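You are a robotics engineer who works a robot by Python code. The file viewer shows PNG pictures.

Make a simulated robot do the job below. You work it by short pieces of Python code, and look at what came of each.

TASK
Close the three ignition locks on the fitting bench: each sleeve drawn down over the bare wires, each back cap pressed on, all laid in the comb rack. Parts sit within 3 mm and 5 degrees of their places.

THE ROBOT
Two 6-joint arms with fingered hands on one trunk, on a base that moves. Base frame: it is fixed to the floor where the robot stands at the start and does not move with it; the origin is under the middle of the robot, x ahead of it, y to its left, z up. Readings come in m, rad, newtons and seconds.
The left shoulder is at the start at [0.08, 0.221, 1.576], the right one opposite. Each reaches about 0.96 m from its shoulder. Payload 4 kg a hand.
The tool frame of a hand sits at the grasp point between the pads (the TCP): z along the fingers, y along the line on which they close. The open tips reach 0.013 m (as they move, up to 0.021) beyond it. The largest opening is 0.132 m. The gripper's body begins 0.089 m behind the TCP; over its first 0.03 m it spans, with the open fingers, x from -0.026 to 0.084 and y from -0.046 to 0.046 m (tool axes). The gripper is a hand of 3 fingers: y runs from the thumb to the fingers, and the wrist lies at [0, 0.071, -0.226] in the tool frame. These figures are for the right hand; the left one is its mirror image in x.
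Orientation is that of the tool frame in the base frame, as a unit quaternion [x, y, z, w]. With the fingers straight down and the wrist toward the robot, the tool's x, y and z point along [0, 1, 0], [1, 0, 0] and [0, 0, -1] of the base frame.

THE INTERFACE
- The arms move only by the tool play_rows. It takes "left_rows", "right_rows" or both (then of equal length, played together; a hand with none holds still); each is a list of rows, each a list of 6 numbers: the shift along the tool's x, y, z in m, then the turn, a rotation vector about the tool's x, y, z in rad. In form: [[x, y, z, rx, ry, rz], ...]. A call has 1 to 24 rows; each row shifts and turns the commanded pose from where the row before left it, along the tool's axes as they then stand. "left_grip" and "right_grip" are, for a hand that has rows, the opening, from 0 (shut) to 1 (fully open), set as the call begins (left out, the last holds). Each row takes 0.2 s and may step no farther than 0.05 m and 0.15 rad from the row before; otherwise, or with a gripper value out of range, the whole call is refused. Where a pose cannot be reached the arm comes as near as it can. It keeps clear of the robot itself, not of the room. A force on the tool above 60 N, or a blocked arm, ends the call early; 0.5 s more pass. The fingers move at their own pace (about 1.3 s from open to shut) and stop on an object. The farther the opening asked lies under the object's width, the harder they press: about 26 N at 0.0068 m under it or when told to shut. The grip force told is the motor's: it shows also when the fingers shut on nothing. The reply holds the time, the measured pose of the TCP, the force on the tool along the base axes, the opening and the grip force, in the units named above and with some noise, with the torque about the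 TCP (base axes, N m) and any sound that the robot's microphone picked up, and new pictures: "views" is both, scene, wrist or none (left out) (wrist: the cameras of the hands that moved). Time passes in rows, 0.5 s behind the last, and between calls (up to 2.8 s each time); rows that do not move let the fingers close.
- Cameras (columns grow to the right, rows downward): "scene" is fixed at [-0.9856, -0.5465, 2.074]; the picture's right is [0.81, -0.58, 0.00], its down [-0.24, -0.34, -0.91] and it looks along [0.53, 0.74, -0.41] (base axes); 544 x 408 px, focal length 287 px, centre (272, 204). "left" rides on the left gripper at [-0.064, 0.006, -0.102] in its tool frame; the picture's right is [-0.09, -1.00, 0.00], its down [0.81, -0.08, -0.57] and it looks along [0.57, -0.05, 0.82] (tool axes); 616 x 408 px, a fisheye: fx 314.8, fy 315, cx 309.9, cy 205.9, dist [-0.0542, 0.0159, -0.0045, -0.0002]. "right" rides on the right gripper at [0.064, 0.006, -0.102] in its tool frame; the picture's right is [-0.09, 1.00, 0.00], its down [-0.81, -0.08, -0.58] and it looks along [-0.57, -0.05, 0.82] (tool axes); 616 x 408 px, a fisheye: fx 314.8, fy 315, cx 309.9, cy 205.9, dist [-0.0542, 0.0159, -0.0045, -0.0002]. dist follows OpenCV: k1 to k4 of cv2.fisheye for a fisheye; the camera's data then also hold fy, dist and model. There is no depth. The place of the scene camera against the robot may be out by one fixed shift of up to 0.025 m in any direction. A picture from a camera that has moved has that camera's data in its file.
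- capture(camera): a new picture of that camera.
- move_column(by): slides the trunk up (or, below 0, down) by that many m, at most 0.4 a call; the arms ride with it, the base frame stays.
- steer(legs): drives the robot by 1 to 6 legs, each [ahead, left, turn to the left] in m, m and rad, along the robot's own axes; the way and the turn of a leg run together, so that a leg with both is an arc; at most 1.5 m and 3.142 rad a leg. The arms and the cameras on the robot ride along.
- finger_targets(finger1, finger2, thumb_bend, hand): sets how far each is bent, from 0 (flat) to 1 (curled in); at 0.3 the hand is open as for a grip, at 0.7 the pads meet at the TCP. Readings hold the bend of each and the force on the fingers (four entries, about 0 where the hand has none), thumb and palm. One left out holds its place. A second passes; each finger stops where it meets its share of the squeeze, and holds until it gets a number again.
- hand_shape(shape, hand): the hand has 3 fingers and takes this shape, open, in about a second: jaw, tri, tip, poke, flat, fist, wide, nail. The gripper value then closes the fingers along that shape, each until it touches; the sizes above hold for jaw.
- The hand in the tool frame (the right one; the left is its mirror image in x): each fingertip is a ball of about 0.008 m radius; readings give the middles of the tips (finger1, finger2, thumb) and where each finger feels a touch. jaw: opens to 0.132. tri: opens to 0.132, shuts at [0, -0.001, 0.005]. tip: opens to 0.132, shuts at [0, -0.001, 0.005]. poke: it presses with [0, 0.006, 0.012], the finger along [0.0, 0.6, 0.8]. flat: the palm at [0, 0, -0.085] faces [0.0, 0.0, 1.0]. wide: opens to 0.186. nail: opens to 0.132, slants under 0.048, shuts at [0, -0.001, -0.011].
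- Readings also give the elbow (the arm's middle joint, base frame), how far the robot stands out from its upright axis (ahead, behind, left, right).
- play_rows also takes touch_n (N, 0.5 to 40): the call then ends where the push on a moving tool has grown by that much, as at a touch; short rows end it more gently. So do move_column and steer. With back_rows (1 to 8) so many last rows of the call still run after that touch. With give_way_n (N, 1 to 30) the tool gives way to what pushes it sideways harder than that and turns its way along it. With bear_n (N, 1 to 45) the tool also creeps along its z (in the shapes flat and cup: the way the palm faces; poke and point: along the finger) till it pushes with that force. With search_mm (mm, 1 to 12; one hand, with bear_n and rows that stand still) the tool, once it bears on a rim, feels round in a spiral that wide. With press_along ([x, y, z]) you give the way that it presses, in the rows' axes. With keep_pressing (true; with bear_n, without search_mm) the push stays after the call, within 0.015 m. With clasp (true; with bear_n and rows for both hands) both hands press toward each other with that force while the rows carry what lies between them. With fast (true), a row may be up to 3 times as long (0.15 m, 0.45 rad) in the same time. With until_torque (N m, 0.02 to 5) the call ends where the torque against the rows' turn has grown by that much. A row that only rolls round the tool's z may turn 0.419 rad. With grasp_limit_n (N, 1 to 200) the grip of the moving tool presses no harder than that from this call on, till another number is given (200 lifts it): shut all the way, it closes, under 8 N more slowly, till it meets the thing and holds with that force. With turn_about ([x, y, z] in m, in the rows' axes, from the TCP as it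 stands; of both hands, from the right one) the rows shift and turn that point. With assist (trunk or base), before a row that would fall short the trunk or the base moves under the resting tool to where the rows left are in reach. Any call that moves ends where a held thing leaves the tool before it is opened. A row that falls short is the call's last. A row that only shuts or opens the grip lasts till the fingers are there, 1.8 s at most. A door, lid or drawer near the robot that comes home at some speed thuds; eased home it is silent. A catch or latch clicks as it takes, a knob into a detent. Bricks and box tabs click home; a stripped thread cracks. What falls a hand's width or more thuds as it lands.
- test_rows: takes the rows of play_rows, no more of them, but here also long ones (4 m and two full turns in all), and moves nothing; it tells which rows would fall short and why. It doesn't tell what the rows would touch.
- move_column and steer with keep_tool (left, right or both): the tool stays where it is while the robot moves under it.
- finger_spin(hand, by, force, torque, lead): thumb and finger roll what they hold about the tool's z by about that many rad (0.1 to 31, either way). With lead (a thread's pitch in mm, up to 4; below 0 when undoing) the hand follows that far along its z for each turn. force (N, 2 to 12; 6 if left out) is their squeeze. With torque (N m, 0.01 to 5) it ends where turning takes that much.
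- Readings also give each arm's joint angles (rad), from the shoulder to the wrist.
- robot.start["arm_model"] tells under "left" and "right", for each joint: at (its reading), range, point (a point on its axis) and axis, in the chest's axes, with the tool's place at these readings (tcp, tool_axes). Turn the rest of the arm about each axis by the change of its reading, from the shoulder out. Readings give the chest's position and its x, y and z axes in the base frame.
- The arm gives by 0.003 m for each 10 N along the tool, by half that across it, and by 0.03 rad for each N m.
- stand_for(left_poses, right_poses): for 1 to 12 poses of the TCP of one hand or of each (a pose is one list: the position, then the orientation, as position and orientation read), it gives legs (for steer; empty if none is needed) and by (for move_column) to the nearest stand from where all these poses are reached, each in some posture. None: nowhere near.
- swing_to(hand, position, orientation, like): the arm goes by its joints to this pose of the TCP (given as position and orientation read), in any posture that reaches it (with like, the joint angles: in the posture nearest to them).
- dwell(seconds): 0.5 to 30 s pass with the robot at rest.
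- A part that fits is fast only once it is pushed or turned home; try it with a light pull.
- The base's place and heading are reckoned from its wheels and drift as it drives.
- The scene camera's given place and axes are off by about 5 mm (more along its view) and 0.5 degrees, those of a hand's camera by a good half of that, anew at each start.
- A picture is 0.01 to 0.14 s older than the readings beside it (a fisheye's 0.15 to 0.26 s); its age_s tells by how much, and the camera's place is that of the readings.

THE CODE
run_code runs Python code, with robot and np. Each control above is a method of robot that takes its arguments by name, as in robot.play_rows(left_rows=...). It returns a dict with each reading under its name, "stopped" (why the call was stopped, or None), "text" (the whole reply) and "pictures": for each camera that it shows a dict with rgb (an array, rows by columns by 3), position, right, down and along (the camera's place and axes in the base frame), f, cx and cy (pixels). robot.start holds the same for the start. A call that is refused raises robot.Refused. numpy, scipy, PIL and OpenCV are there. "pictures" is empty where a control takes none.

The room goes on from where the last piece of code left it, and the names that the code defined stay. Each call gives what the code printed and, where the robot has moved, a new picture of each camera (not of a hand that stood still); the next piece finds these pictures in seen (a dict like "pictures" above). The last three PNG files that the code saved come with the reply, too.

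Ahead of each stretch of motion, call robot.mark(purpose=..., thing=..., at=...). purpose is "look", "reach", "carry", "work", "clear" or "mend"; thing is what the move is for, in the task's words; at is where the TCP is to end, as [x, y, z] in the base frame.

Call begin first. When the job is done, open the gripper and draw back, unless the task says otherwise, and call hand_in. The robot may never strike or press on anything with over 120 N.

Request:
begin()

```text
The code runs in /workdir/runs/start0.
clock: 0.0
left_position: [0.7299, 0.2214, 1.0448]
left_orientation: [0.685, 0.686, 0.175, 0.174]
left_wrist_force: [0.2, 0.7, 0.1]
left_torque: [0.01, 0.02, 0.0]
left_finger_gap: 0.1318
left_grip_force: 0.1
left_shape: jaw
left_bend: [0.3, 0.3, 0.3]
left_finger forces: [0.0, 0.0, 0.0, 0.1, 0.0, 0.1]
left_fingertips: [[-0.0118, 0.0744, 0.0051], [0.0124, 0.0733, 0.0042], [0.0004, -0.0749, 0.0044]]
left_joint angles: [0.0, 0.639, 0.0, 0.991, 0.0, -1.826, 0.0]
left_elbow: [0.3344, 0.2189, 1.2975]
right_position: [0.6363, -0.141, 1.008]
right_orientation: [0.707, 0.708, -0.001, 0.0]
right_wrist_force: [0.0, 0.9, -0.4]
right_torque: [-0.02, -0.01, 0.02]
right_finger_gap: 0.1318
right_grip_force: 0.1
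right_shape: jaw
right_bend: [0.3, 0.3, 0.3]
right_finger forces: [0.0, 0.1, 0.0, 0.1, 0.1, 0.0]
right_fingertips: [[0.0132, 0.0742, 0.0049], [-0.0117, 0.0733, 0.0042], [-0.0001, -0.0755, 0.0044]]
right_joint angles: [-0.127, 0.838, 0.0, 0.497, 0.091, -2.026, 0.138]
right_elbow: [0.3834, -0.1834, 1.3519]
trunk travel left (down, up): [-0.828, 0.012]
robot x, y, heading: [0.001, -0.001, 0.003]
stands out: [0.807, 0.29, 0.293, 0.301]
chest position: [0.0063, 0.0009, 1.5754]
chest axes: [[1.0, 0.0, -0.0038], [0.0, 1.0, -0.0002], [0.0038, 0.0002, 1.0]]
at 0 s; pictures: scene, right, left
```

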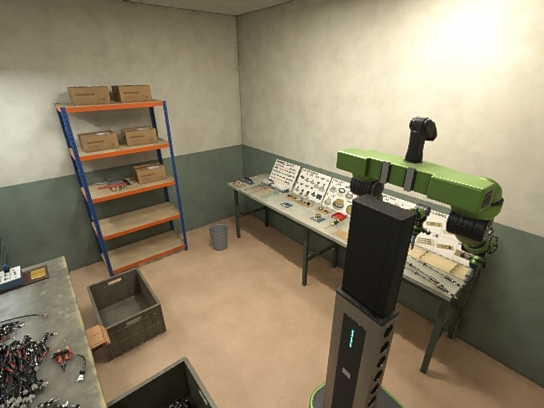

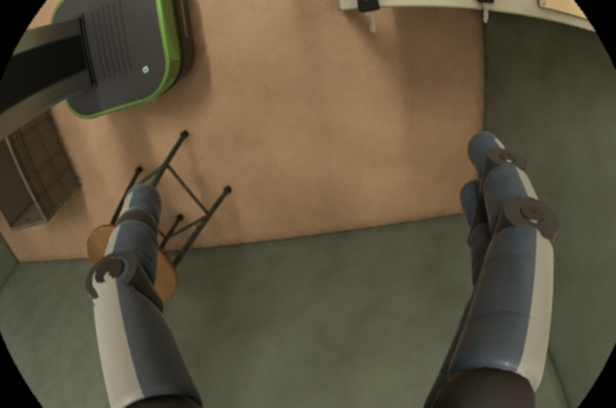

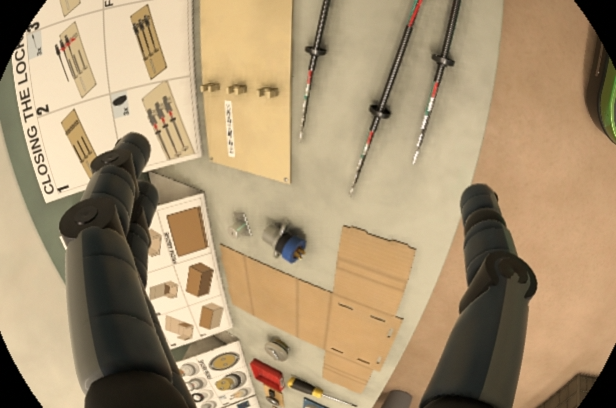

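```python
import cv2, json
from PIL import Image
print(robot.start.keys())
P=robot.start['pictures']
for k,v in P.items():
    print(k,{a:(b if a!='rgb' else b.shape) for a,b in v.items()})
print(robot.start['arm_model'])
def save(p,name,s=2,box=None):
    im=p['rgb'] if isinstance(p,dict) else p
    im=np.asarray(im).astype(np.uint8)
    if box: im=im[box[1]:box[3],box[0]:box[2]]
    im=cv2.resize(im,None,fx=s,fy=s,interpolation=cv2.INTER_CUBIC)
    Image.fromarray(im).save(name)
save(P['left'],'l.png',2.5)
save(P['scene'],'s.png',5,(330,130,544,330))
save(P['right'],'r.png',2)
```

```text
dict_keys(['stopped', 'text', 'clock', 'left_position', 'left_orientation', 'left_wrist_force', 'left_torque', 'left_finger_gap', 'left_grip_force', 'left_shape', 'left_bend', 'left_finger forces', 'left_fingertips', 'left_joint angles', 'left_elbow', 'right_position', 'right_orientation', 'right_wrist_force', 'right_torque', 'right_finger_gap', 'right_grip_force', 'right_shape', 'right_bend', 'right_finger forces', 'right_fingertips', 'right_joint angles', 'right_elbow', 'trunk travel left (down, up)', 'robot x, y, heading', 'stands out', 'chest position', 'chest axes', 'pictures', 'arm_model'])
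scene {'position': array([-0.9856, -0.5465,  2.074 ]), 'right': array([ 0.815 , -0.5795,  0.    ]), 'down': array([-0.2393, -0.3366, -0.9107]), 'along': array([ 0.5277,  0.7423, -0.413 ]), 'f': 287.4, 'cx': 272.0, 'cy': 204.0, 'age_s': 0.016, 'rgb': (408, 544, 3)}
right {'position': array([ 0.6423, -0.0763,  1.1086]), 'right': array([ 9.957e-01, -9.320e-02, -2.000e-04]), 'down': array([-0.0761, -0.8143,  0.5753]), 'along': array([-0.0538, -0.5728, -0.8179]), 'f': 314.8, 'cx': 309.9, 'cy': 205.9, 'fy': 315.0, 'dist': array([-0.0542,  0.0159, -0.0045, -0.0002]), 'model': 'fisheye', 'age_s': 0.228, 'rgb': (408, 616, 3)}
left {'position': array([0.6852, 0.1556, 1.1388]), 'right': array([-0.8746, -0.0925, -0.4761]), 'down': array([-0.3416,  0.8142,  0.4694]), 'along': array([ 0.3443,  0.5731, -0.7437]), 'f': 314.8, 'cx': 309.9, 'cy': 205.9, 'fy': 315.0, 'dist': array([-0.0542,  0.0159, -0.0045, -0.0002]), 'model': 'fisheye', 'age_s': 0.208, 'rgb': (408, 616, 3)}
{'left': {'at': [0.0, 0.63879, 0.0, 0.991, 0.0, -1.82527, 0.0], 'range': [[-1.8675, 1.8675], [-1.15192, 2.16421], [0.0, 0.0], [0.03491, 2.56563], [-2.86234, 2.86234], [-2.00713, 2.00713], [-3.00197, 3.00197]], 'point': [[0.0736, 0.2204, 0.1041], [0.074, 0.2205, 0.0005], [0.1414, 0.2205, -0.0896], [0.3291, 0.2205, -0.277], [0.4407, 0.2205, -0.308], [0.6728, 0.2205, -0.2934], [0.6595, 0.2206, -0.3621]], 'axis': [[-0.0038, -0.0002, 1.0], [0.0, -1.0, -0.0002], [0.0, 0.0, 0.0], [0.0, -1.0, -0.0002], [-0.998, 0.0, -0.0627], [0.0, -1.0, -0.0003], [0.1905, -0.0003, 0.9817]], 'slides': [False, False, False, False, False, False, False], 'tcp': [0.7204, 0.2206, -0.525], 'tool_axes': [[0.0, 1.0, 0.0003], [0.8745, -0.0001, 0.485], [0.485, 0.0002, -0.8745]]}, 'right': {'at': [-0.12741, 0.83723, 0.0, 0.49812, 0.09058, -2.02563, 0.13806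], 'range': [[-1.8675, 1.8675], [-1.15192, 2.16421], [0.0, 0.0], [0.03491, 2.56563], [-2.86234, 2.86234], [-2.00713, 2.00713], [-3.00197, 3.00197]], 'point': [[0.0736, -0.2212, 0.104], [0.074, -0.2212, 0.0004], [0.1572, -0.2106, -0.0746], [0.3764, -0.1825, -0.2213], [0.4734, -0.1701, -0.2834], [0.6979, -0.1413, -0.3368], [0.6532, -0.1413, -0.3907]], 'axis': [[0.0038, 0.0002, -1.0], [0.1271, -0.9919, 0.0003], [0.0, 0.0, 0.0], [0.1271, -0.9919, 0.0003], [0.9654, 0.1237, -0.2295], [0.106, -0.9905, -0.0879], [-0.6381, 0.0, -0.7699]], 'slides': [False, False, False, False, False, False, False], 'tcp': [0.6286, -0.1413, -0.5628], 'tool_axes': [[-0.0001, 1.0, 0.0001], [1.0, 0.0001, 0.0061], [0.0061, 0.0001, -1.0]]}}
at 0 s; pictures: l.png, s.png, r.png
```

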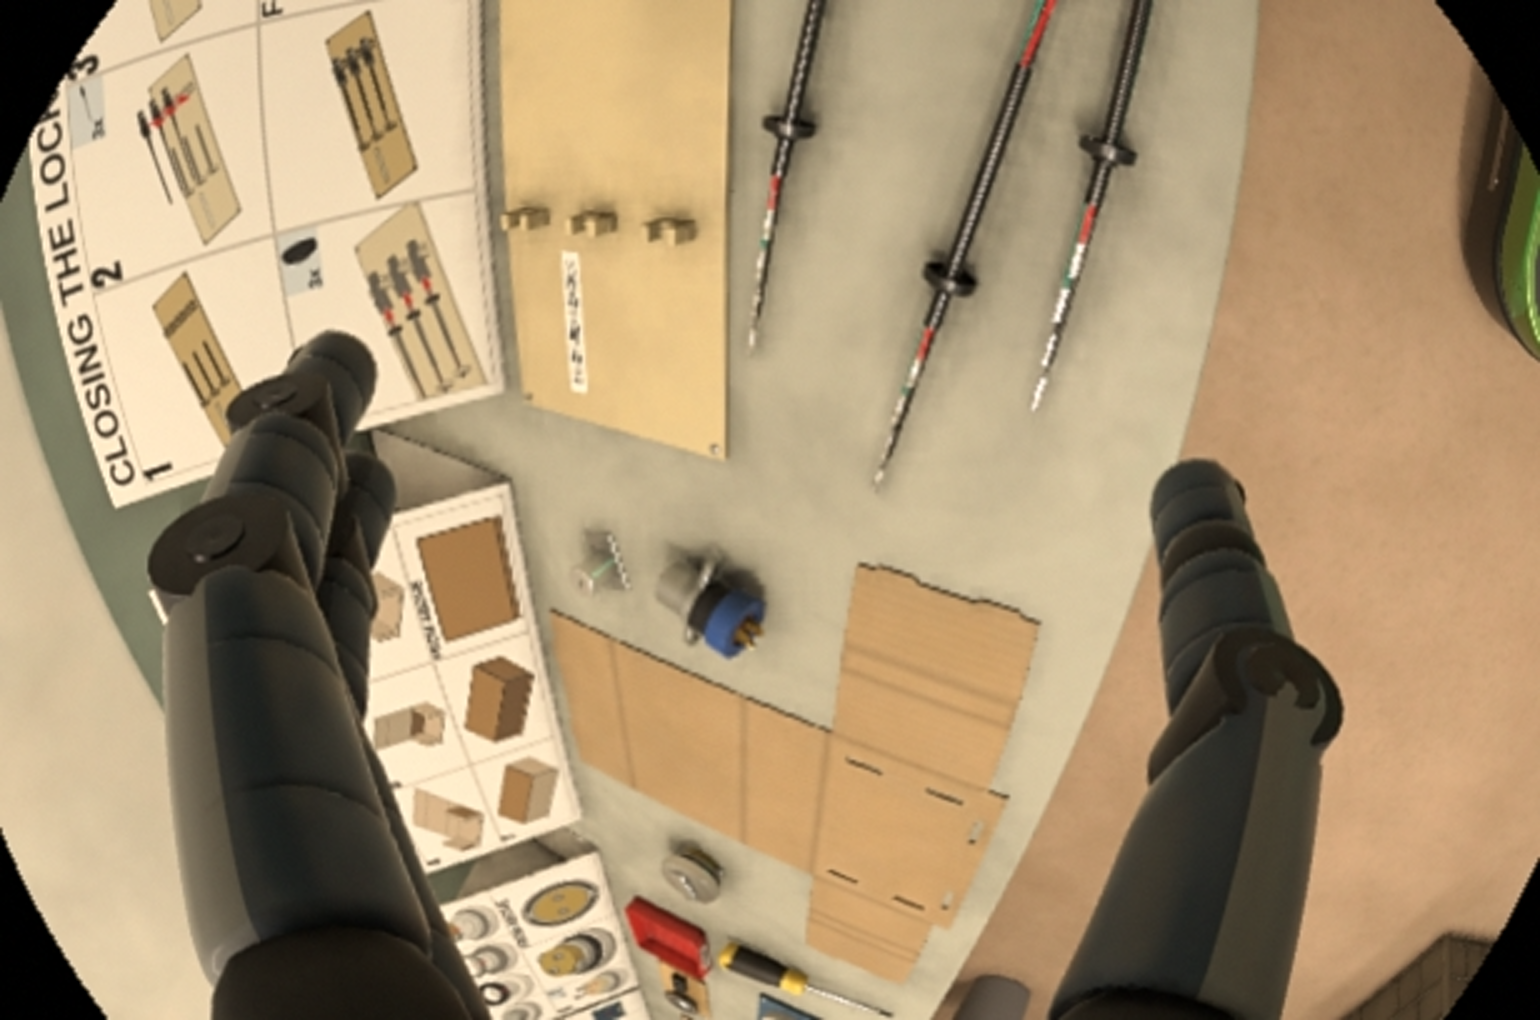

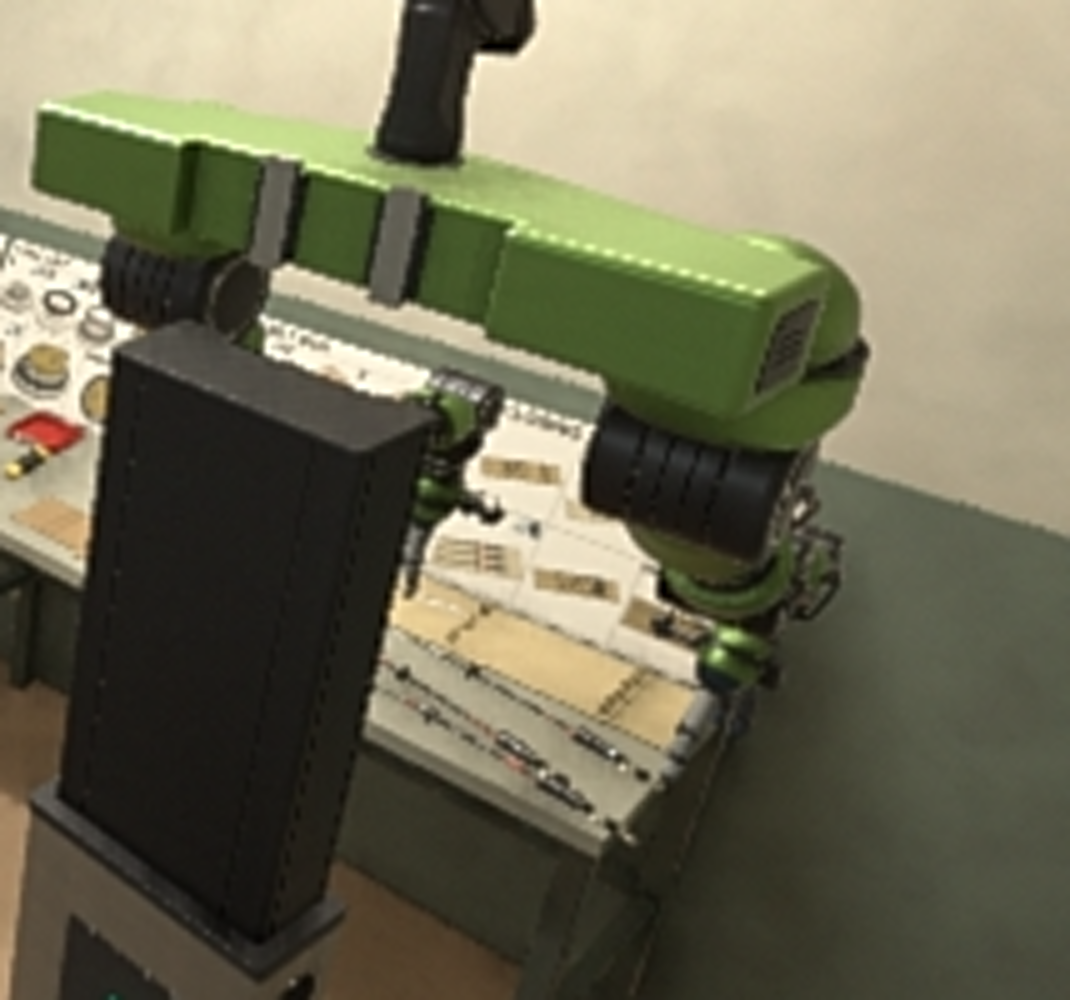

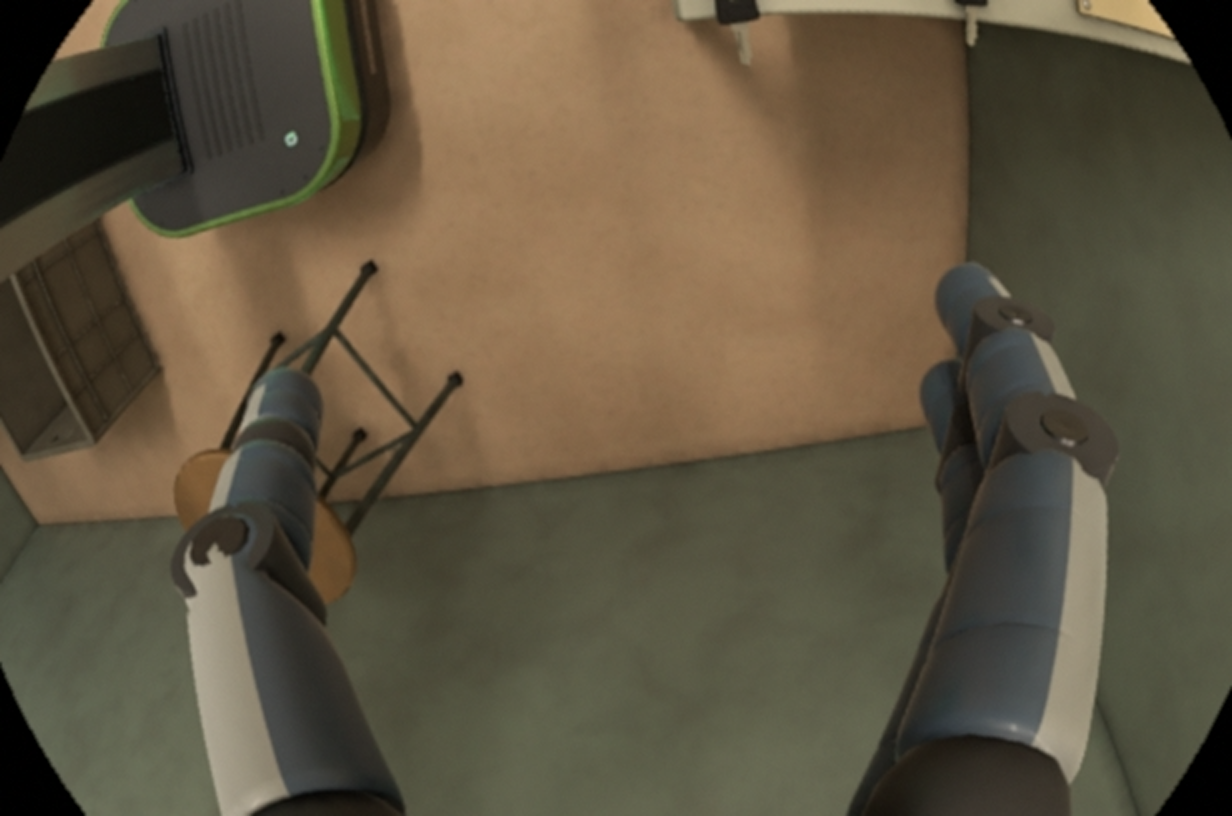

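```python
from scipy.spatial.transform import Rotation as Rot
from scipy.optimize import least_squares
np.set_printoptions(precision=4,suppress=True,linewidth=160)
def camR(p):
    M=np.array([p['right'],p['down'],p['along']],float)
    u,s,vt=np.linalg.svd(M); return u@vt
def proj(p,X):
    X=np.asarray(X,float); sh=X.shape[:-1]; X=X.reshape(-1,3)
    c=(X-np.array(p['position']))@camR(p).T
    if p.get('model')=='fisheye':
        r=np.hypot(c[:,0],c[:,1]); th=np.arctan2(r,c[:,2]); k=p['dist']
        td=th*(1+k[0]*th**2+k[1]*th**4+k[2]*th**6+k[3]*th**8)
        s=td/np.maximum(r,1e-12)
        u=p['f']*c[:,0]*s+p['cx']; v=p['fy']*c[:,1]*s+p['cy']
        bad=th>1.5; u[bad]=-1e4; v[bad]=-1e4
    else:
        u=p['f']*c[:,0]/c[:,2]+p['cx']; v=p['f']*c[:,1]/c[:,2]+p['cy']
    return np.stack([u,v],-1).reshape(sh+(2,))
def ray(p,u,v):
    if p.get('model')=='fisheye':
        a=(u-p['cx'])/p['f']; b=(v-p['cy'])/p['fy']; td=np.hypot(a,b); th=td; k=p['dist']
        for i in range(20):
            f=th*(1+k[0]*th**2+k[1]*th**4+k[2]*th**6+k[3]*th**8)-td
            df=1+3*k[0]*th**2+5*k[1]*th**4+7*k[2]*th**6+9*k[3]*th**8
            th-=f/df
        c=np.array([a/max(td,1e-12)*np.sin(th),b/max(td,1e-12)*np.sin(th),np.cos(th)])
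    else:
        c=np.array([(u-p['cx'])/p['f'],(v-p['cy'])/p['f'],1.]); c/=np.linalg.norm(c)
    return camR(p).T@c
def onz(p,u,v,z):
    d=ray(p,u,v); o=np.array(p['position']); return o+d*(z-o[2])/d[2]
def tri(obs):
    A=np.zeros((3,3));b=np.zeros(3)
    for p,u,v in obs:
        d=ray(p,u,v); M=np.eye(3)-np.outer(d,d); A+=M; b+=M@np.array(p['position'])
    X=np.linalg.solve(A,b)
    return X,[np.round(proj(p,X)-[u,v],1) for p,u,v in obs]
def avgcap(cam,n=8):
    ps=[robot.capture(camera=cam)['pictures'][cam] for i in range(n)]
    q=dict(ps[-1]); q['rgb']=np.mean([np.asarray(p['rgb'],float) for p in ps],0).round().astype(np.uint8)
    for k in ['position','right','down','along']: q[k]=np.mean([p[k] for p in ps],0)
    return q
def persp(p,look,up,f=1000,W=1200,H=900):
    look=np.array(look,float)-p['position']; look/=np.linalg.norm(look)
    r=np.cross(look,up); r/=np.linalg.norm(r); d=np.cross(look,r)
    U,V=np.meshgrid(np.arange(W)-W/2,np.arange(H)-H/2)
    X=p['position']+look+U[...,None]/f*r+V[...,None]/f*d
    uv=proj(p,X).astype(np.float32)
    return cv2.remap(np.asarray(p['rgb']).astype(np.uint8),uv[...,0],uv[...,1],cv2.INTER_CUBIC)
def ortho(p,z,xr,yr,res=0.0005,grid=0.05):
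    # picture up = +x, picture left = +y
    xs=np.arange(xr[1],xr[0],-res); ys=np.arange(yr[1],yr[0],-res)
    Y,X=np.meshgrid(ys,xs); uv=proj(p,np.stack([X,Y,np.full_like(X,z)],-1)).astype(np.float32)
    im=cv2.remap(np.asarray(p['rgb']).astype(np.uint8),uv[...,0],uv[...,1],cv2.INTER_CUBIC)
    im=np.ascontiguousarray(im)
    if grid:
        for x in np.arange(np.ceil(xr[0]/grid)*grid,xr[1],grid):
            r=int(round((xr[1]-x)/res)); cv2.line(im,(0,r),(12,r),(0,0,255),1); cv2.putText(im,'%.3f'%x,(14,r+4),0,0.4,(0,0,255),1)
            for y in np.arange(np.ceil(yr[0]/grid)*grid,yr[1],grid):
                c=int(round((yr[1]-y)/res)); cv2.drawMarker(im,(c,r),(0,0,255),cv2.MARKER_CROSS,7,1)
        for y in np.arange(np.ceil(yr[0]/grid)*grid,yr[1],grid):
            c=int(round((yr[1]-y)/res)); cv2.putText(im,'%.3f'%y,(c-18,12),0,0.4,(0,0,255),1)
    return im
L0=avgcap('left'); R0=avgcap('right'); S0=avgcap('scene')
print(robot.capture(camera='left')['clock'] if 'clock' in robot.capture(camera='left') else robot.capture(camera='left').keys())
pt=L0['position']+ray(L0,105,85)*0.4
Image.fromarray(persp(L0,pt,[0,0,1],f=1500,W=1400,H=1000)).save('a.png')
# triangulate the board corner and comb
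print(tri([(L0,267.5,92),(S0,330+455/5,130+637/5)]))
print(tri([(L0,315.5,50.5),(S0,330+471/5,130+671/5)]))
print(tri([(L0,443,61),(S0,330+429/5,130+714/5)]))
print(tri([(L0,379.5,111),(S0,330+403/5,130+674/5)]))
print(tri([(R0,372,31),(S0,330+635/5,130+840/5)]))
save(S0,'s.png',10,(395,215,485,310))
```

```text
dict_keys(['stopped', 'text', 'taken', 'pictures'])
(array([0.8661, 0.2334, 0.883 ]), [array([-0.9, -3.9]), array([-0.6, -0.2])])
(array([0.8242, 0.185 , 0.8703]), [array([-1.8, -4.6]), array([-0.8, -0.1])])
(array([0.707 , 0.1724, 0.8573]), [array([-0.5, -2.4]), array([-0.4, -0.1])])
(array([0.7532, 0.2358, 0.8637]), [array([0. , 0.3]), array([0., 0.])])
(array([ 0.6928, -0.0955,  0.8475]), [array([2.1, 4.5]), array([-0.8, -0.2])])
at 0 s; pictures: a.png, s.png
```

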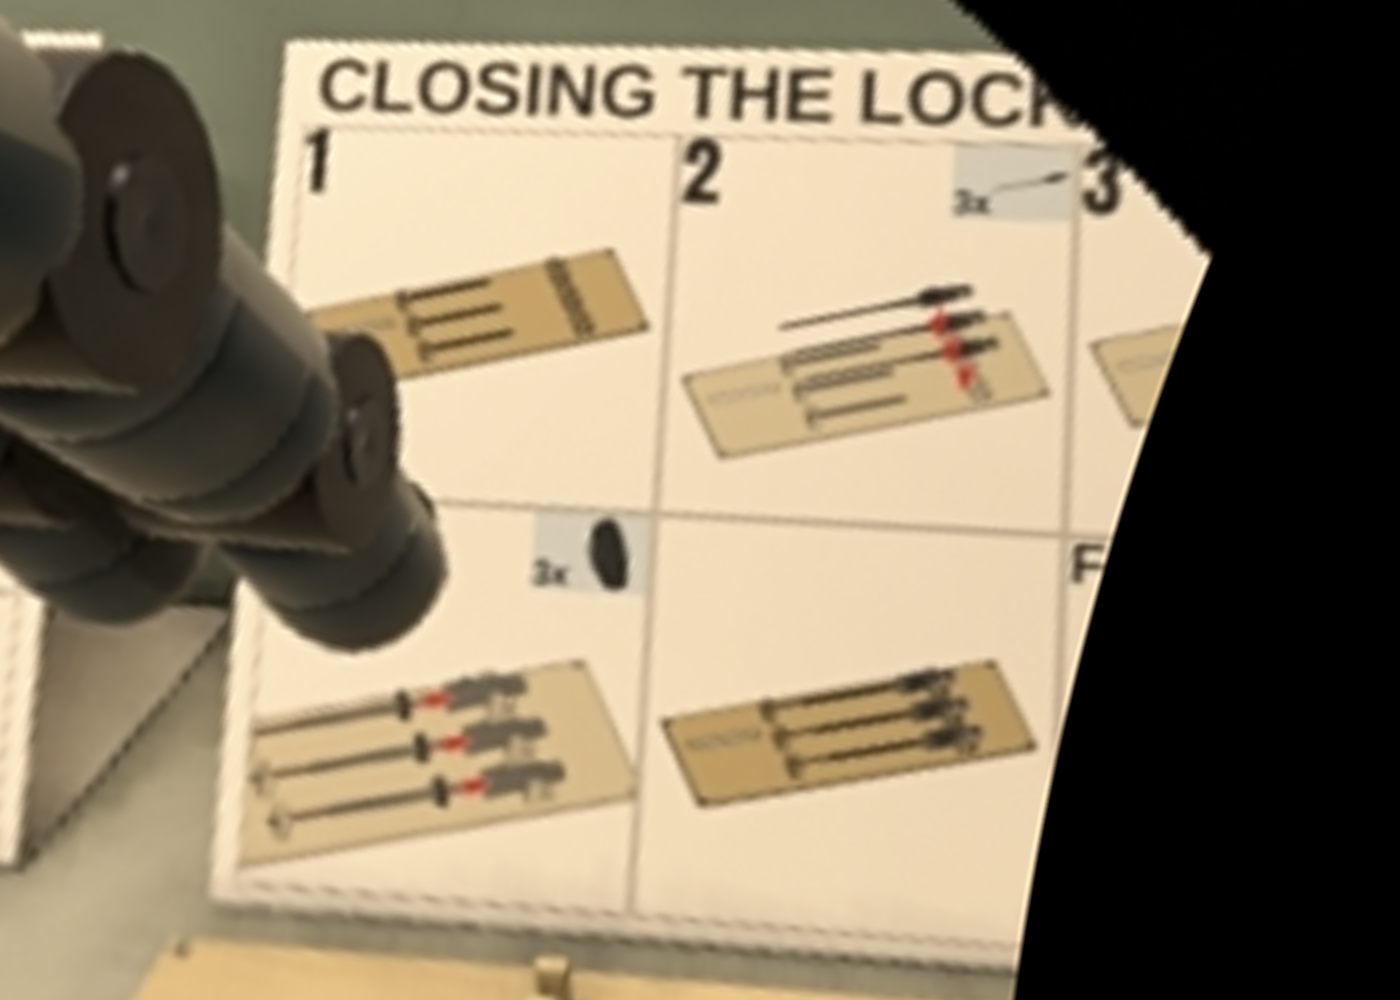

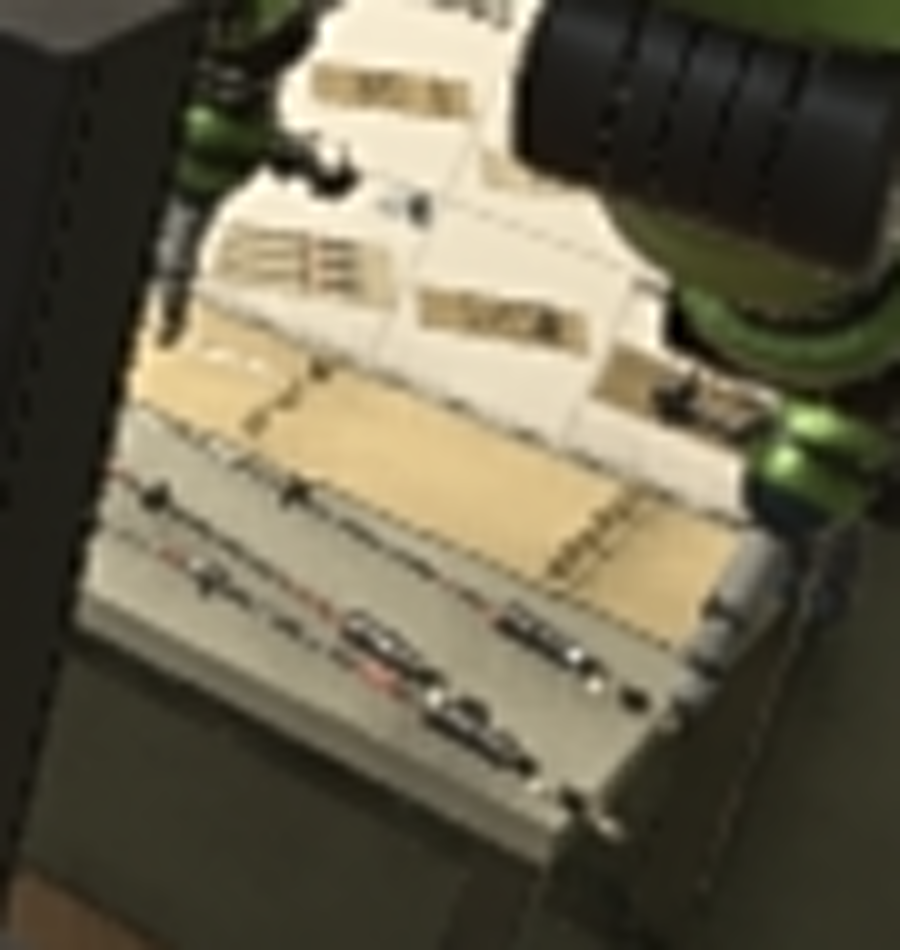

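```python
Image.fromarray(ortho(L0,0.85,(0.6,1.05),(-0.15,0.5))).save('a.png')
Image.fromarray(ortho(S0,0.85,(0.6,1.05),(-0.15,0.5))).save('b.png')
Image.fromarray(ortho(R0,0.85,(0.6,1.05),(-0.2,0.1))).save('c.png')
```

```text
at 0 s; pictures: a.png, b.png, c.png
```

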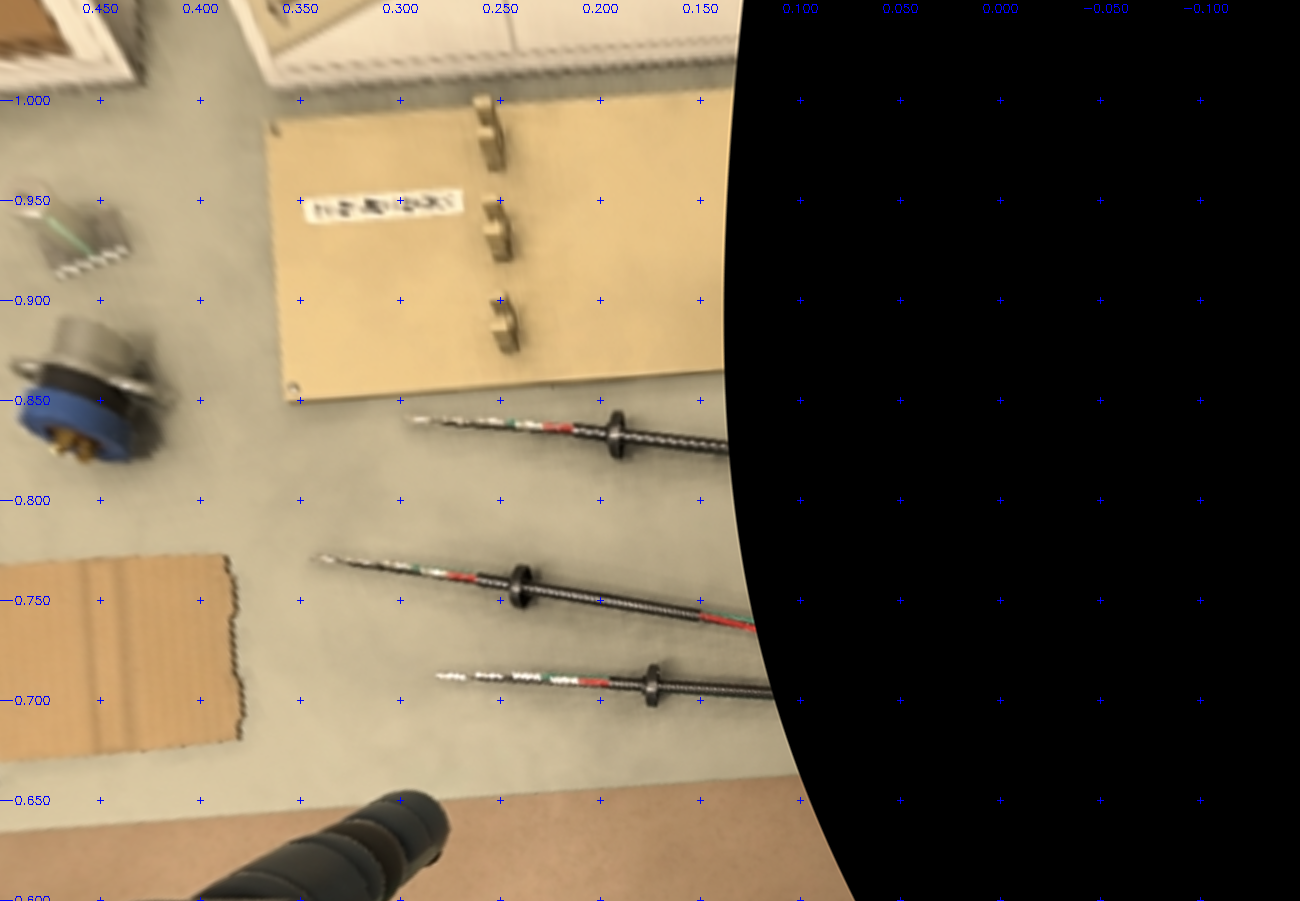

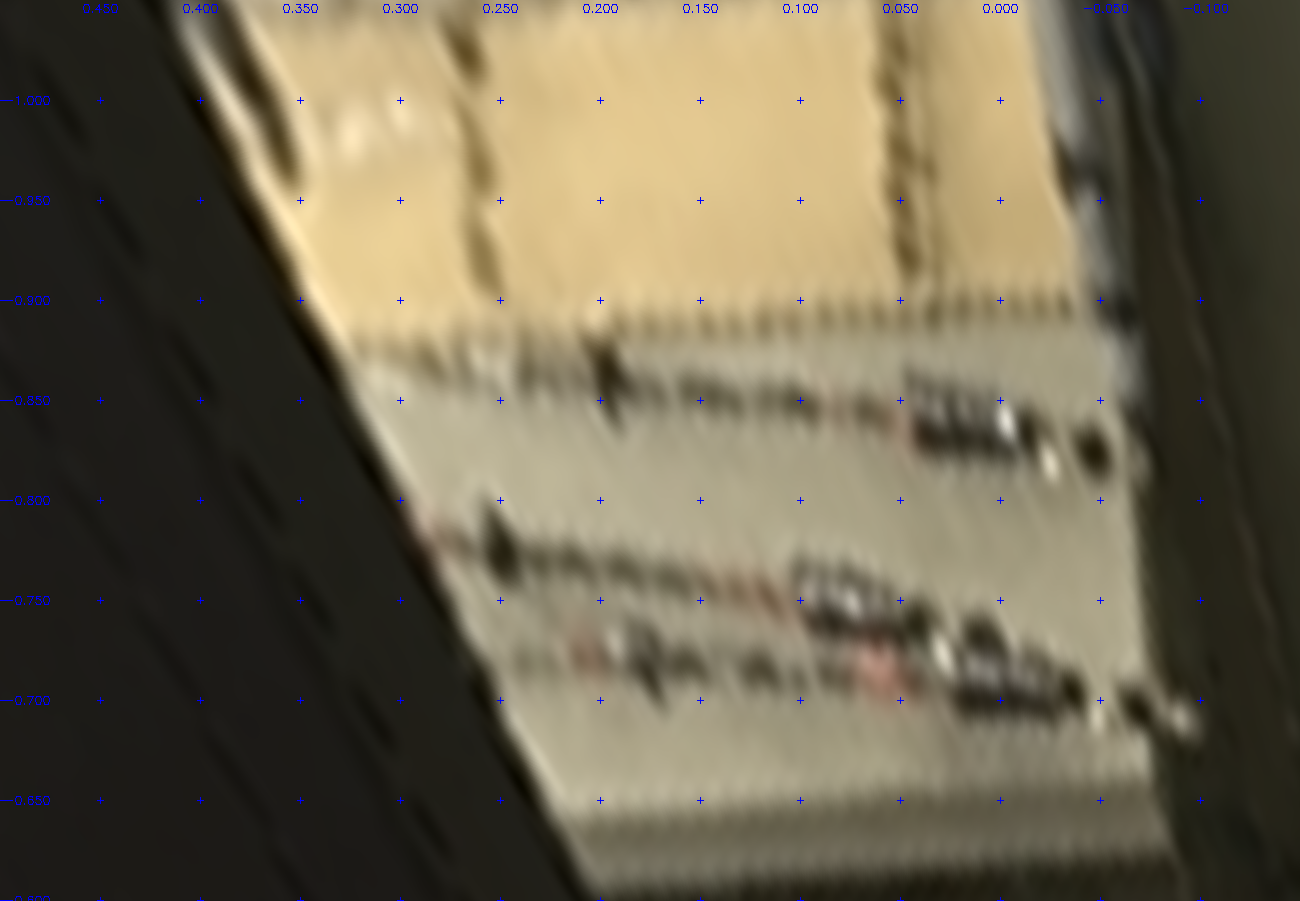

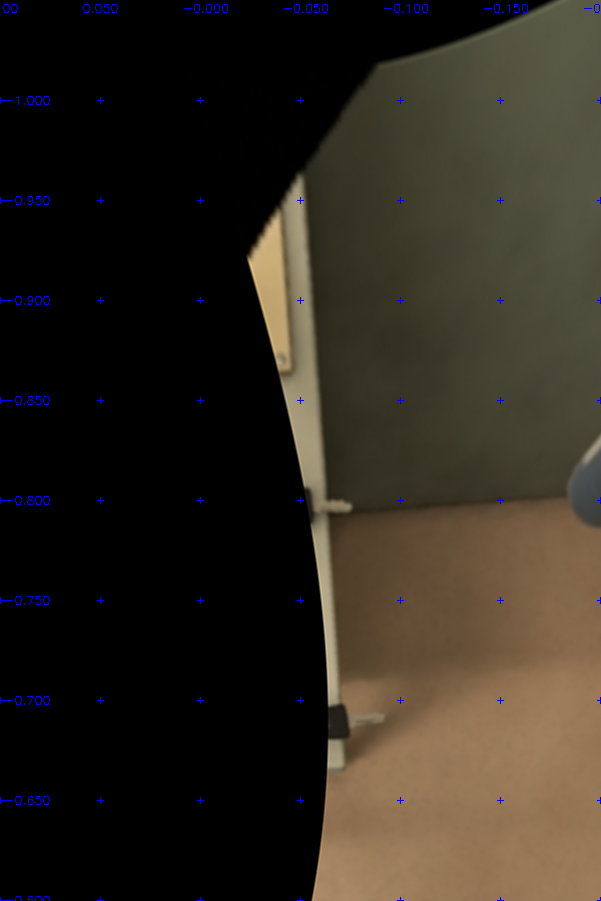

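```python
AM=robot.start['arm_model']
def fk(hand,q,full=False):
    m=AM[hand]; R=np.eye(3); t=np.zeros(3); pts=[]
    for i in range(7):
        a=np.array(m['axis'][i]); p=np.array(m['point'][i]); pts.append(R@p+t)
        if np.linalg.norm(a)<0.5: continue
        Ri=Rot.from_rotvec(a/np.linalg.norm(a)*(q[i]-m['at'][i])).as_matrix()
        t=t+R@(p-Ri@p); R=R@Ri
    T=R@np.array(m['tcp'])+t; A=R@np.array(m['tool_axes']).T
    return (T,A,pts) if full else (T,A)
def ik(hand,pos,Rm,chest,q0):
    m=AM[hand]; idx=[0,1,3,4,5,6]
    lo=np.array([m['range'][i][0] for i in idx])-1e-6; hi=np.array([m['range'][i][1] for i in idx])+1e-6
    def f(x):
        q=np.zeros(7); q[idx]=x; T,A=fk(hand,q)
        return np.r_[T+chest-pos,0.3*Rot.from_matrix(A@Rm.T).as_rotvec()]
    r=least_squares(f,np.clip(np.array(q0)[idx],lo+1e-4,hi-1e-4),bounds=(lo,hi))
    q=np.zeros(7); q[idx]=r.x
    return q,np.linalg.norm(r.fun),np.min(np.minimum(r.x-lo,hi-r.x))
D0=np.array([[0,1,0],[1,0,0],[0,0,-1.]]).T
def ori(yaw=0,tilt=0,pitch=0):
    # yaw about base z, tilt about the pinch line (+: fingers point to +y), pitch about the lock axis (+: fingers point ahead)
    return (Rot.from_euler('z',yaw,degrees=True)*Rot.from_euler('y',-pitch,degrees=True)*Rot.from_euler('x',tilt,degrees=True)).as_matrix()@D0
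print(ori(0,40)[:,2],ori(0,0,20)[:,2])
qr=robot.start['right_joint angles']; ql=robot.start['left_joint angles']
for bx,by,bz in [(0,0,0),(0.15,0.05,0),(0.25,0.05,0),(0.25,0.05,-0.05),(0.2,0.05,-0.1)]:
    ch=np.array([0.006+bx,by,1.575+bz]); print('stand',bx,by,bz)
    for tilt in [0,25,40]:
        out=[]
        for pos,yaw in [((0.695,0.0,0.87),-3),((0.725,0.07,0.87),-10),((0.81,0.02,0.87),-7),((0.98,0.05,0.88),2),((0.80,0.03,1.0),0)]:
            q,e,mg=ik('right',np.array(pos),ori(yaw,tilt),ch,qr); out.append('%.3f/%.2f'%(e,mg))
        for pos,yaw in [((0.8,0.08,0.95),0),((0.8,0.2,0.95),0),((0.97,0.08,0.88),0)]:
            q,e,mg=ik('left',np.array(pos),ori(yaw,-tilt),ch,ql); out.append('L%.3f/%.2f'%(e,mg))
        print(' tilt',tilt,out)
```

```text
[ 0.      0.6428 -0.766 ] [ 0.342   0.     -0.9397]
stand 0 0 0
 tilt 0 ['0.117/0.18', '0.150/0.18', '0.196/0.18', '0.321/0.18', '0.143/0.18', 'L0.141/0.18', 'L0.132/0.18', 'L0.292/0.18']
 tilt 25 ['0.109/0.18', '0.131/0.18', '0.184/0.18', '0.316/0.18', '0.133/0.18', 'L0.141/0.18', 'L0.142/0.18', 'L0.293/0.18']
 tilt 40 ['0.117/0.18', '0.133/0.18', '0.189/0.18', '0.322/0.18', '0.138/0.18', 'L0.151/0.18', 'L0.157/0.18', 'L0.302/0.18']
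stand 0.15 0.05 0
 tilt 0 ['0.014/0.18', '0.044/0.18', '0.087/0.18', '0.204/0.18', '0.029/0.18', 'L0.046/0.18', 'L0.030/0.18', 'L0.191/0.18']
 tilt 25 ['0.010/0.18', '0.028/0.18', '0.078/0.18', '0.201/0.18', '0.021/0.18', 'L0.041/0.18', 'L0.037/0.18', 'L0.189/0.18']
 tilt 40 ['0.024/0.18', '0.034/0.18', '0.087/0.18', '0.210/0.18', '0.030/0.18', 'L0.052/0.18', 'L0.053/0.18', 'L0.198/0.18']
stand 0.25 0.05 0
 tilt 0 ['0.000/0.08', '0.000/0.28', '0.026/0.18', '0.136/0.18', '0.029/0.00', 'L0.000/0.02', 'L0.021/0.00', 'L0.123/0.18']
 tilt 25 ['0.000/0.13', '0.000/0.29', '0.016/0.18', '0.133/0.18', '0.028/0.00', 'L0.000/0.03', 'L0.014/0.00', 'L0.120/0.18']
 tilt 40 ['0.000/0.15', '0.000/0.33', '0.027/0.18', '0.143/0.18', '0.019/0.00', 'L0.000/0.09', 'L0.001/0.00', 'L0.131/0.18']
stand 0.25 0.05 -0.05
 tilt 0 ['0.021/0.00', '0.000/0.07', '0.000/0.18', '0.114/0.18', '0.056/0.00', 'L0.032/0.00', 'L0.055/0.00', 'L0.101/0.18']
 tilt 25 ['0.007/0.00', '0.000/0.14', '0.000/0.20', '0.110/0.18', '0.064/0.00', 'L0.031/0.00', 'L0.049/0.00', 'L0.097/0.18']
 tilt 40 ['0.001/0.00', '0.000/0.18', '0.000/0.29', '0.119/0.18', '0.055/0.00', 'L0.022/0.00', 'L0.033/0.00', 'L0.107/0.18']
stand 0.2 0.05 -0.1
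 tilt 0 ['0.046/0.00', '0.003/0.00', '0.010/0.18', '0.130/0.18', '0.036/0.00', 'L0.024/0.00', 'L0.043/0.00', 'L0.116/0.18']
 tilt 25 ['0.033/0.00', '0.000/0.05', '0.000/0.20', '0.124/0.18', '0.047/0.00', 'L0.030/0.00', 'L0.038/0.00', 'L0.111/0.18']
 tilt 40 ['0.025/0.00', '0.000/0.10', '0.004/0.18', '0.132/0.18', '0.041/0.00', 'L0.022/0.00', 'L0.021/0.00', 'L0.120/0.18']
at 0 s; pictures: none, as the robot has not moved
```

```python
F=np.diag([-1,-1,1.])
def best(hand,pos,Rm,ch,seeds):
    rs=[ik(hand,np.array(pos),Rm,ch,s) for s in seeds]
    return min(rs,key=lambda r:(round(r[1],3),-r[2]))
for bx,by,bz in [(0.2,0.05,0),(0.25,0.05,-0.1),(0.3,0.05,-0.1),(0.2,0.05,-0.2)]:
    ch=np.array([0.006+bx,by,1.575+bz]); print('stand',bx,by,bz)
    for tilt in [0,15,30]:
      for q7 in [2.5,-2.5]:
        out=[]
        for pos,yaw in [((0.695,0.0,0.87),-3),((0.725,0.07,0.87),-10),((0.81,0.02,0.87),-7),((0.98,0.05,0.88),2),((0.80,0.03,1.0),0)]:
            q,e,mg=ik('right',np.array(pos),ori(yaw,tilt)@F,ch,[0,0.6,0,1,0,-0.8,q7]); out.append('%.3f/%.2f'%(e,mg))
        print(' tilt',tilt,q7,out,q)
```

```text
stand 0.2 0.05 0
 tilt 0 2.5 ['0.109/0.00', '0.053/0.00', '0.091/0.00', '0.104/0.00', '0.118/0.00'] [-0.2108  0.2593  0.      1.3617  0.2162 -0.8918  3.002 ]
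 tilt 0 -2.5 ['0.000/0.62', '0.000/0.94', '0.000/0.73', '0.086/0.18', '0.000/0.35'] [-0.4218  0.2996  0.      1.3689 -0.3089 -1.0404 -2.6495]
 tilt 15 2.5 ['0.065/0.00', '0.105/0.00', '0.044/0.00', '0.082/0.00', '0.090/0.00'] [-0.1485  0.2428  0.      1.31    0.4666 -0.8059  3.002 ]
 tilt 15 -2.5 ['0.000/0.40', '0.000/0.86', '0.000/0.50', '0.080/0.10', '0.000/0.27'] [-0.3083  0.2401  0.      1.4298 -0.0069 -0.9358 -2.7351]
 tilt 30 2.5 ['0.020/0.00', '0.055/0.00', '0.018/0.00', '0.085/0.18', '0.057/0.00'] [-0.1024  0.2295  0.      1.2681  0.6973 -0.7629  3.002 ]
 tilt 30 -2.5 ['0.003/0.00', '0.000/0.64', '0.000/0.02', '0.092/0.00', '0.000/0.12'] [-0.1945  0.2039  0.      1.4131  0.3464 -0.8355 -2.8794]
stand 0.25 0.05 -0.1
 tilt 0 2.5 ['0.128/0.00', '0.187/0.00', '0.144/0.00', '0.073/0.00', '0.137/0.00'] [-0.228   0.1548  0.      1.8101  0.1441 -1.2307  3.002 ]
 tilt 0 -2.5 ['0.000/0.53', '0.000/0.78', '0.000/0.54', '0.000/0.18', '0.000/0.29'] [-0.4674  0.2202  0.      1.7753 -0.2992 -1.3657 -2.7089]
 tilt 15 2.5 ['0.092/0.00', '0.146/0.00', '0.109/0.00', '0.023/0.00', '0.123/0.00'] [-0.1124  0.0883  0.      1.7701  0.4576 -1.0773  3.002 ]
 tilt 15 -2.5 ['0.000/0.43', '0.000/0.78', '0.000/0.46', '0.000/0.14', '0.000/0.30'] [-0.3439  0.1556  0.      1.8377 -0.0309 -1.2598 -2.7032]
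 tilt 30 2.5 ['0.054/0.00', '0.101/0.00', '0.070/0.00', '0.001/0.00', '0.101/0.00'] [-0.0429  0.0583  0.      1.6993  0.7253 -0.9801  3.002 ]
 tilt 30 -2.5 ['0.000/0.20', '0.000/0.70', '0.000/0.30', '0.020/0.00', '0.000/0.26'] [-0.2181  0.1     0.      1.8395  0.2622 -1.1369 -2.7375]
stand 0.3 0.05 -0.1
 tilt 0 2.5 ['0.131/0.00', '0.191/0.00', '0.149/0.00', '0.086/0.00', '0.143/0.00'] [-0.2235  0.0173  0.      1.9664  0.1643 -1.2394  3.002 ]
 tilt 0 -2.5 ['0.000/0.62', '0.000/0.75', '0.000/0.58', '0.000/0.36', '0.000/0.33'] [-0.5235  0.1097  0.      1.9201 -0.33   -1.4139 -2.6707]
 tilt 15 2.5 ['0.092/0.00', '0.149/0.00', '0.113/0.00', '0.049/0.00', '0.127/0.00'] [-0.1019 -0.0666  0.      1.9339  0.4748 -1.0737  3.002 ]
 tilt 15 -2.5 ['0.000/0.52', '0.000/0.78', '0.000/0.51', '0.000/0.20', '0.000/0.34'] [-0.3887  0.0374  0.      1.9834 -0.0618 -1.2891 -2.6622]
 tilt 30 2.5 ['0.053/0.00', '0.103/0.00', '0.073/0.00', '0.027/0.00', '0.103/0.00'] [-0.0327 -0.0998  0.      1.866   0.7339 -0.9783  3.002 ]
 tilt 30 -2.5 ['0.000/0.25', '0.000/0.76', '0.000/0.35', '0.004/0.00', '0.000/0.30'] [-0.2482 -0.0255  0.      1.9851  0.2364 -1.1496 -2.7022]
stand 0.2 0.05 -0.2
 tilt 0 2.5 ['0.137/0.00', '0.199/0.00', '0.152/0.00', '0.079/0.00', '0.135/0.00'] [-0.2829  0.4122  0.      1.8064 -0.0074 -1.5128  3.002 ]
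 tilt 0 -2.5 ['0.000/0.36', '0.000/0.59', '0.000/0.40', '0.000/0.31', '0.000/0.20'] [-0.4213  0.4386  0.      1.7658 -0.265  -1.5553 -2.8057]
 tilt 15 2.5 ['0.116/0.00', '0.172/0.00', '0.132/0.00', '0.036/0.00', '0.143/0.00'] [-0.1182  0.3268  0.      1.7627  0.3954 -1.3099  3.002 ]
 tilt 15 -2.5 ['0.000/0.34', '0.000/0.62', '0.000/0.39', '0.000/0.13', '0.000/0.26'] [-0.3079  0.3805  0.      1.8341 -0.0053 -1.4805 -2.739 ]
 tilt 30 2.5 ['0.089/0.00', '0.136/0.00', '0.103/0.00', '0.008/0.00', '0.134/0.00'] [-0.0182  0.2691  0.      1.6745  0.7315 -1.147   3.002 ]
 tilt 30 -2.5 ['0.000/0.26', '0.000/0.61', '0.000/0.34', '0.008/0.00', '0.000/0.31'] [-0.1943  0.3195  0.      1.8533  0.2601 -1.3678 -2.6955]
at 0 s; pictures: none, as the robot has not moved
```

```python
for z in [0.0,0.1,0.2,0.3]:
    print(z,onz(R0,180,40,z),onz(R0,193,40,z),onz(R0,90,118,z))
print('leg',onz(S0,423,372,0),onz(S0,305,288,0),onz(S0,452,338,0))
save(S0,'s.png',5,(380,250,520,408))
seedR=[0,0.6,0,1,0,-0.8,-2.6]; seedL=[0,0.6,0,1,0,-0.8,2.6]
q,e,mg=ik('left',np.array([0.8,0.1,0.95]),ori(0,-15)@F,np.array([0.3,0.1,1.5]),seedL); print(q,e,mg)
q,e,mg=ik('left',np.array([0.8,0.1,0.95]),ori(0,-15)@F,np.array([0.3,0.1,1.5]),seedR); print(q,e,mg)
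```

```text
0.0 [ 0.1699 -0.079   0.    ] [ 0.2207 -0.092   0.    ] [-0.3617 -0.285   0.    ]
0.1 [ 0.2125 -0.0787  0.1   ] [ 0.2587 -0.0906  0.1   ] [-0.2711 -0.2662  0.1   ]
0.2 [ 0.2551 -0.0785  0.2   ] [ 0.2967 -0.0892  0.2   ] [-0.1806 -0.2473  0.2   ]
0.3 [ 0.2977 -0.0783  0.3   ] [ 0.3348 -0.0877  0.3   ] [-0.09   -0.2285  0.3   ]
leg [ 0.8047 -0.0177  0.    ] [0.6981 1.2165 0.    ] [1.3087 0.0042 0.    ]
[-0.1646 -0.0395  0.      1.6938  0.4962 -0.8684  3.002 ] 0.11585578115817471 4.440892098500626e-16
[-0.4297  0.0258  0.      1.772  -0.0983 -1.0698 -2.6012] 1.3811936983024293e-08 0.40074519969194267
at 0 s; pictures: s.png
```

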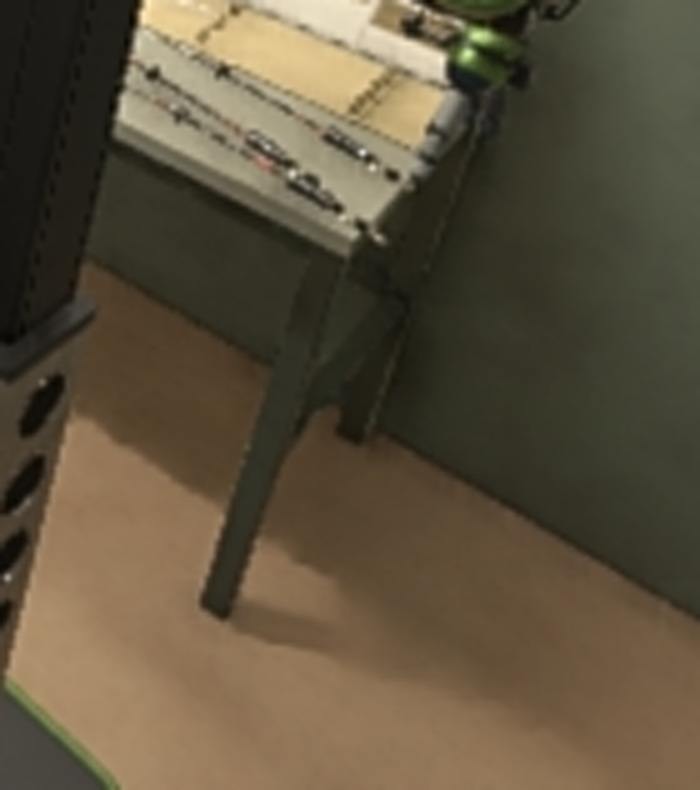

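```python
seed=[0,0.3,0,1.6,0,-1.1,-2.6]
import itertools
res=[]
for bx,by,bz in itertools.product([0.27,0.30],[0.05,0.08,0.11],[0,-0.05,-0.1,-0.14]):
    ch=np.array([0.006+bx,by,1.575+bz]); out=[]
    for pos,yaw,t in [((0.695,0.0,0.865),-3,10),((0.725,0.07,0.865),-10,10),((0.81,0.02,0.865),-7,10),((0.99,0.05,0.875),2,10),((0.80,0.0,0.95),0,12),((0.80,-0.02,1.0),0,10)]:
        q,e,mg=ik('right',np.array(pos),ori(yaw,t)@F,ch,seed); out.append(mg if e<1e-4 else -e)
    for pos,yaw,t in [((0.8,0.04,0.95),0,-25),((0.8,0.18,0.95),0,-25),((0.77,0.2,1.02),0,-25)]:
        q,e,mg=ik('left',np.array(pos),ori(yaw,t)@F,ch,seed); out.append(mg if e<1e-4 else -e)
    print(bx,by,bz,np.round(out,2))
```

```text
0.27 0.05 0 [ 0.62  1.    0.65 -0.04  0.28  0.22  0.31 -0.02 -0.02]
0.27 0.05 -0.05 [ 0.56  0.9   0.57 -0.01  0.27  0.21  0.33 -0.02 -0.01]
0.27 0.05 -0.1 [ 0.51  0.82  0.52  0.24  0.26  0.21  0.35 -0.01  0.  ]
0.27 0.05 -0.14 [0.48 0.77 0.48 0.22 0.25 0.2  0.36 0.02 0.05]
0.27 0.08 0 [ 0.48  0.91  0.54 -0.04  0.18  0.14  0.41 -0.01 -0.01]
0.27 0.08 -0.05 [ 0.44  0.82  0.48 -0.01  0.18  0.14  0.42 -0.    0.02]
0.27 0.08 -0.1 [0.4  0.75 0.43 0.16 0.18 0.14 0.43 0.05 0.08]
0.27 0.08 -0.14 [0.38 0.7  0.41 0.15 0.18 0.14 0.43 0.09 0.12]
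0.27 0.11 0 [ 0.33  0.81  0.42 -0.03  0.08  0.05  0.5   0.03  0.06]
0.27 0.11 -0.05 [ 0.3   0.73  0.38 -0.    0.09  0.06  0.5   0.09  0.11]
0.27 0.11 -0.1 [0.28 0.67 0.35 0.08 0.1  0.07 0.5  0.13 0.15]
0.27 0.11 -0.14 [0.27 0.62 0.33 0.08 0.11 0.07 0.5  0.17 0.19]
0.3 0.05 0 [ 0.7   1.05  0.68 -0.02  0.31  0.25  0.35 -0.02 -0.02]
0.3 0.05 -0.05 [ 0.63  0.95  0.6   0.29  0.3   0.24  0.37 -0.01 -0.01]
0.3 0.05 -0.1 [ 0.57  0.82  0.55  0.25  0.28  0.23  0.38 -0.   -0.  ]
0.3 0.05 -0.14 [0.53 0.7  0.51 0.24 0.27 0.22 0.39 0.02 0.05]
0.3 0.08 0 [ 0.55  0.97  0.57 -0.02  0.21  0.16  0.45 -0.01 -0.01]
0.3 0.08 -0.05 [0.5  0.88 0.51 0.19 0.2  0.16 0.46 0.01 0.03]
0.3 0.08 -0.1 [0.45 0.77 0.46 0.17 0.2  0.15 0.46 0.06 0.08]
0.3 0.08 -0.14 [0.43 0.66 0.43 0.17 0.2  0.15 0.46 0.1  0.12]
0.3 0.11 0 [ 0.38  0.87  0.45 -0.01  0.1   0.06  0.56  0.05  0.07]
0.3 0.11 -0.05 [0.35 0.79 0.4  0.09 0.11 0.07 0.55 0.1  0.12]
0.3 0.11 -0.1 [0.32 0.72 0.37 0.1  0.12 0.08 0.54 0.15 0.16]
0.3 0.11 -0.14 [0.3  0.62 0.35 0.1  0.12 0.08 0.53 0.18 0.2 ]
at 0 s; pictures: none, as the robot has not moved
```

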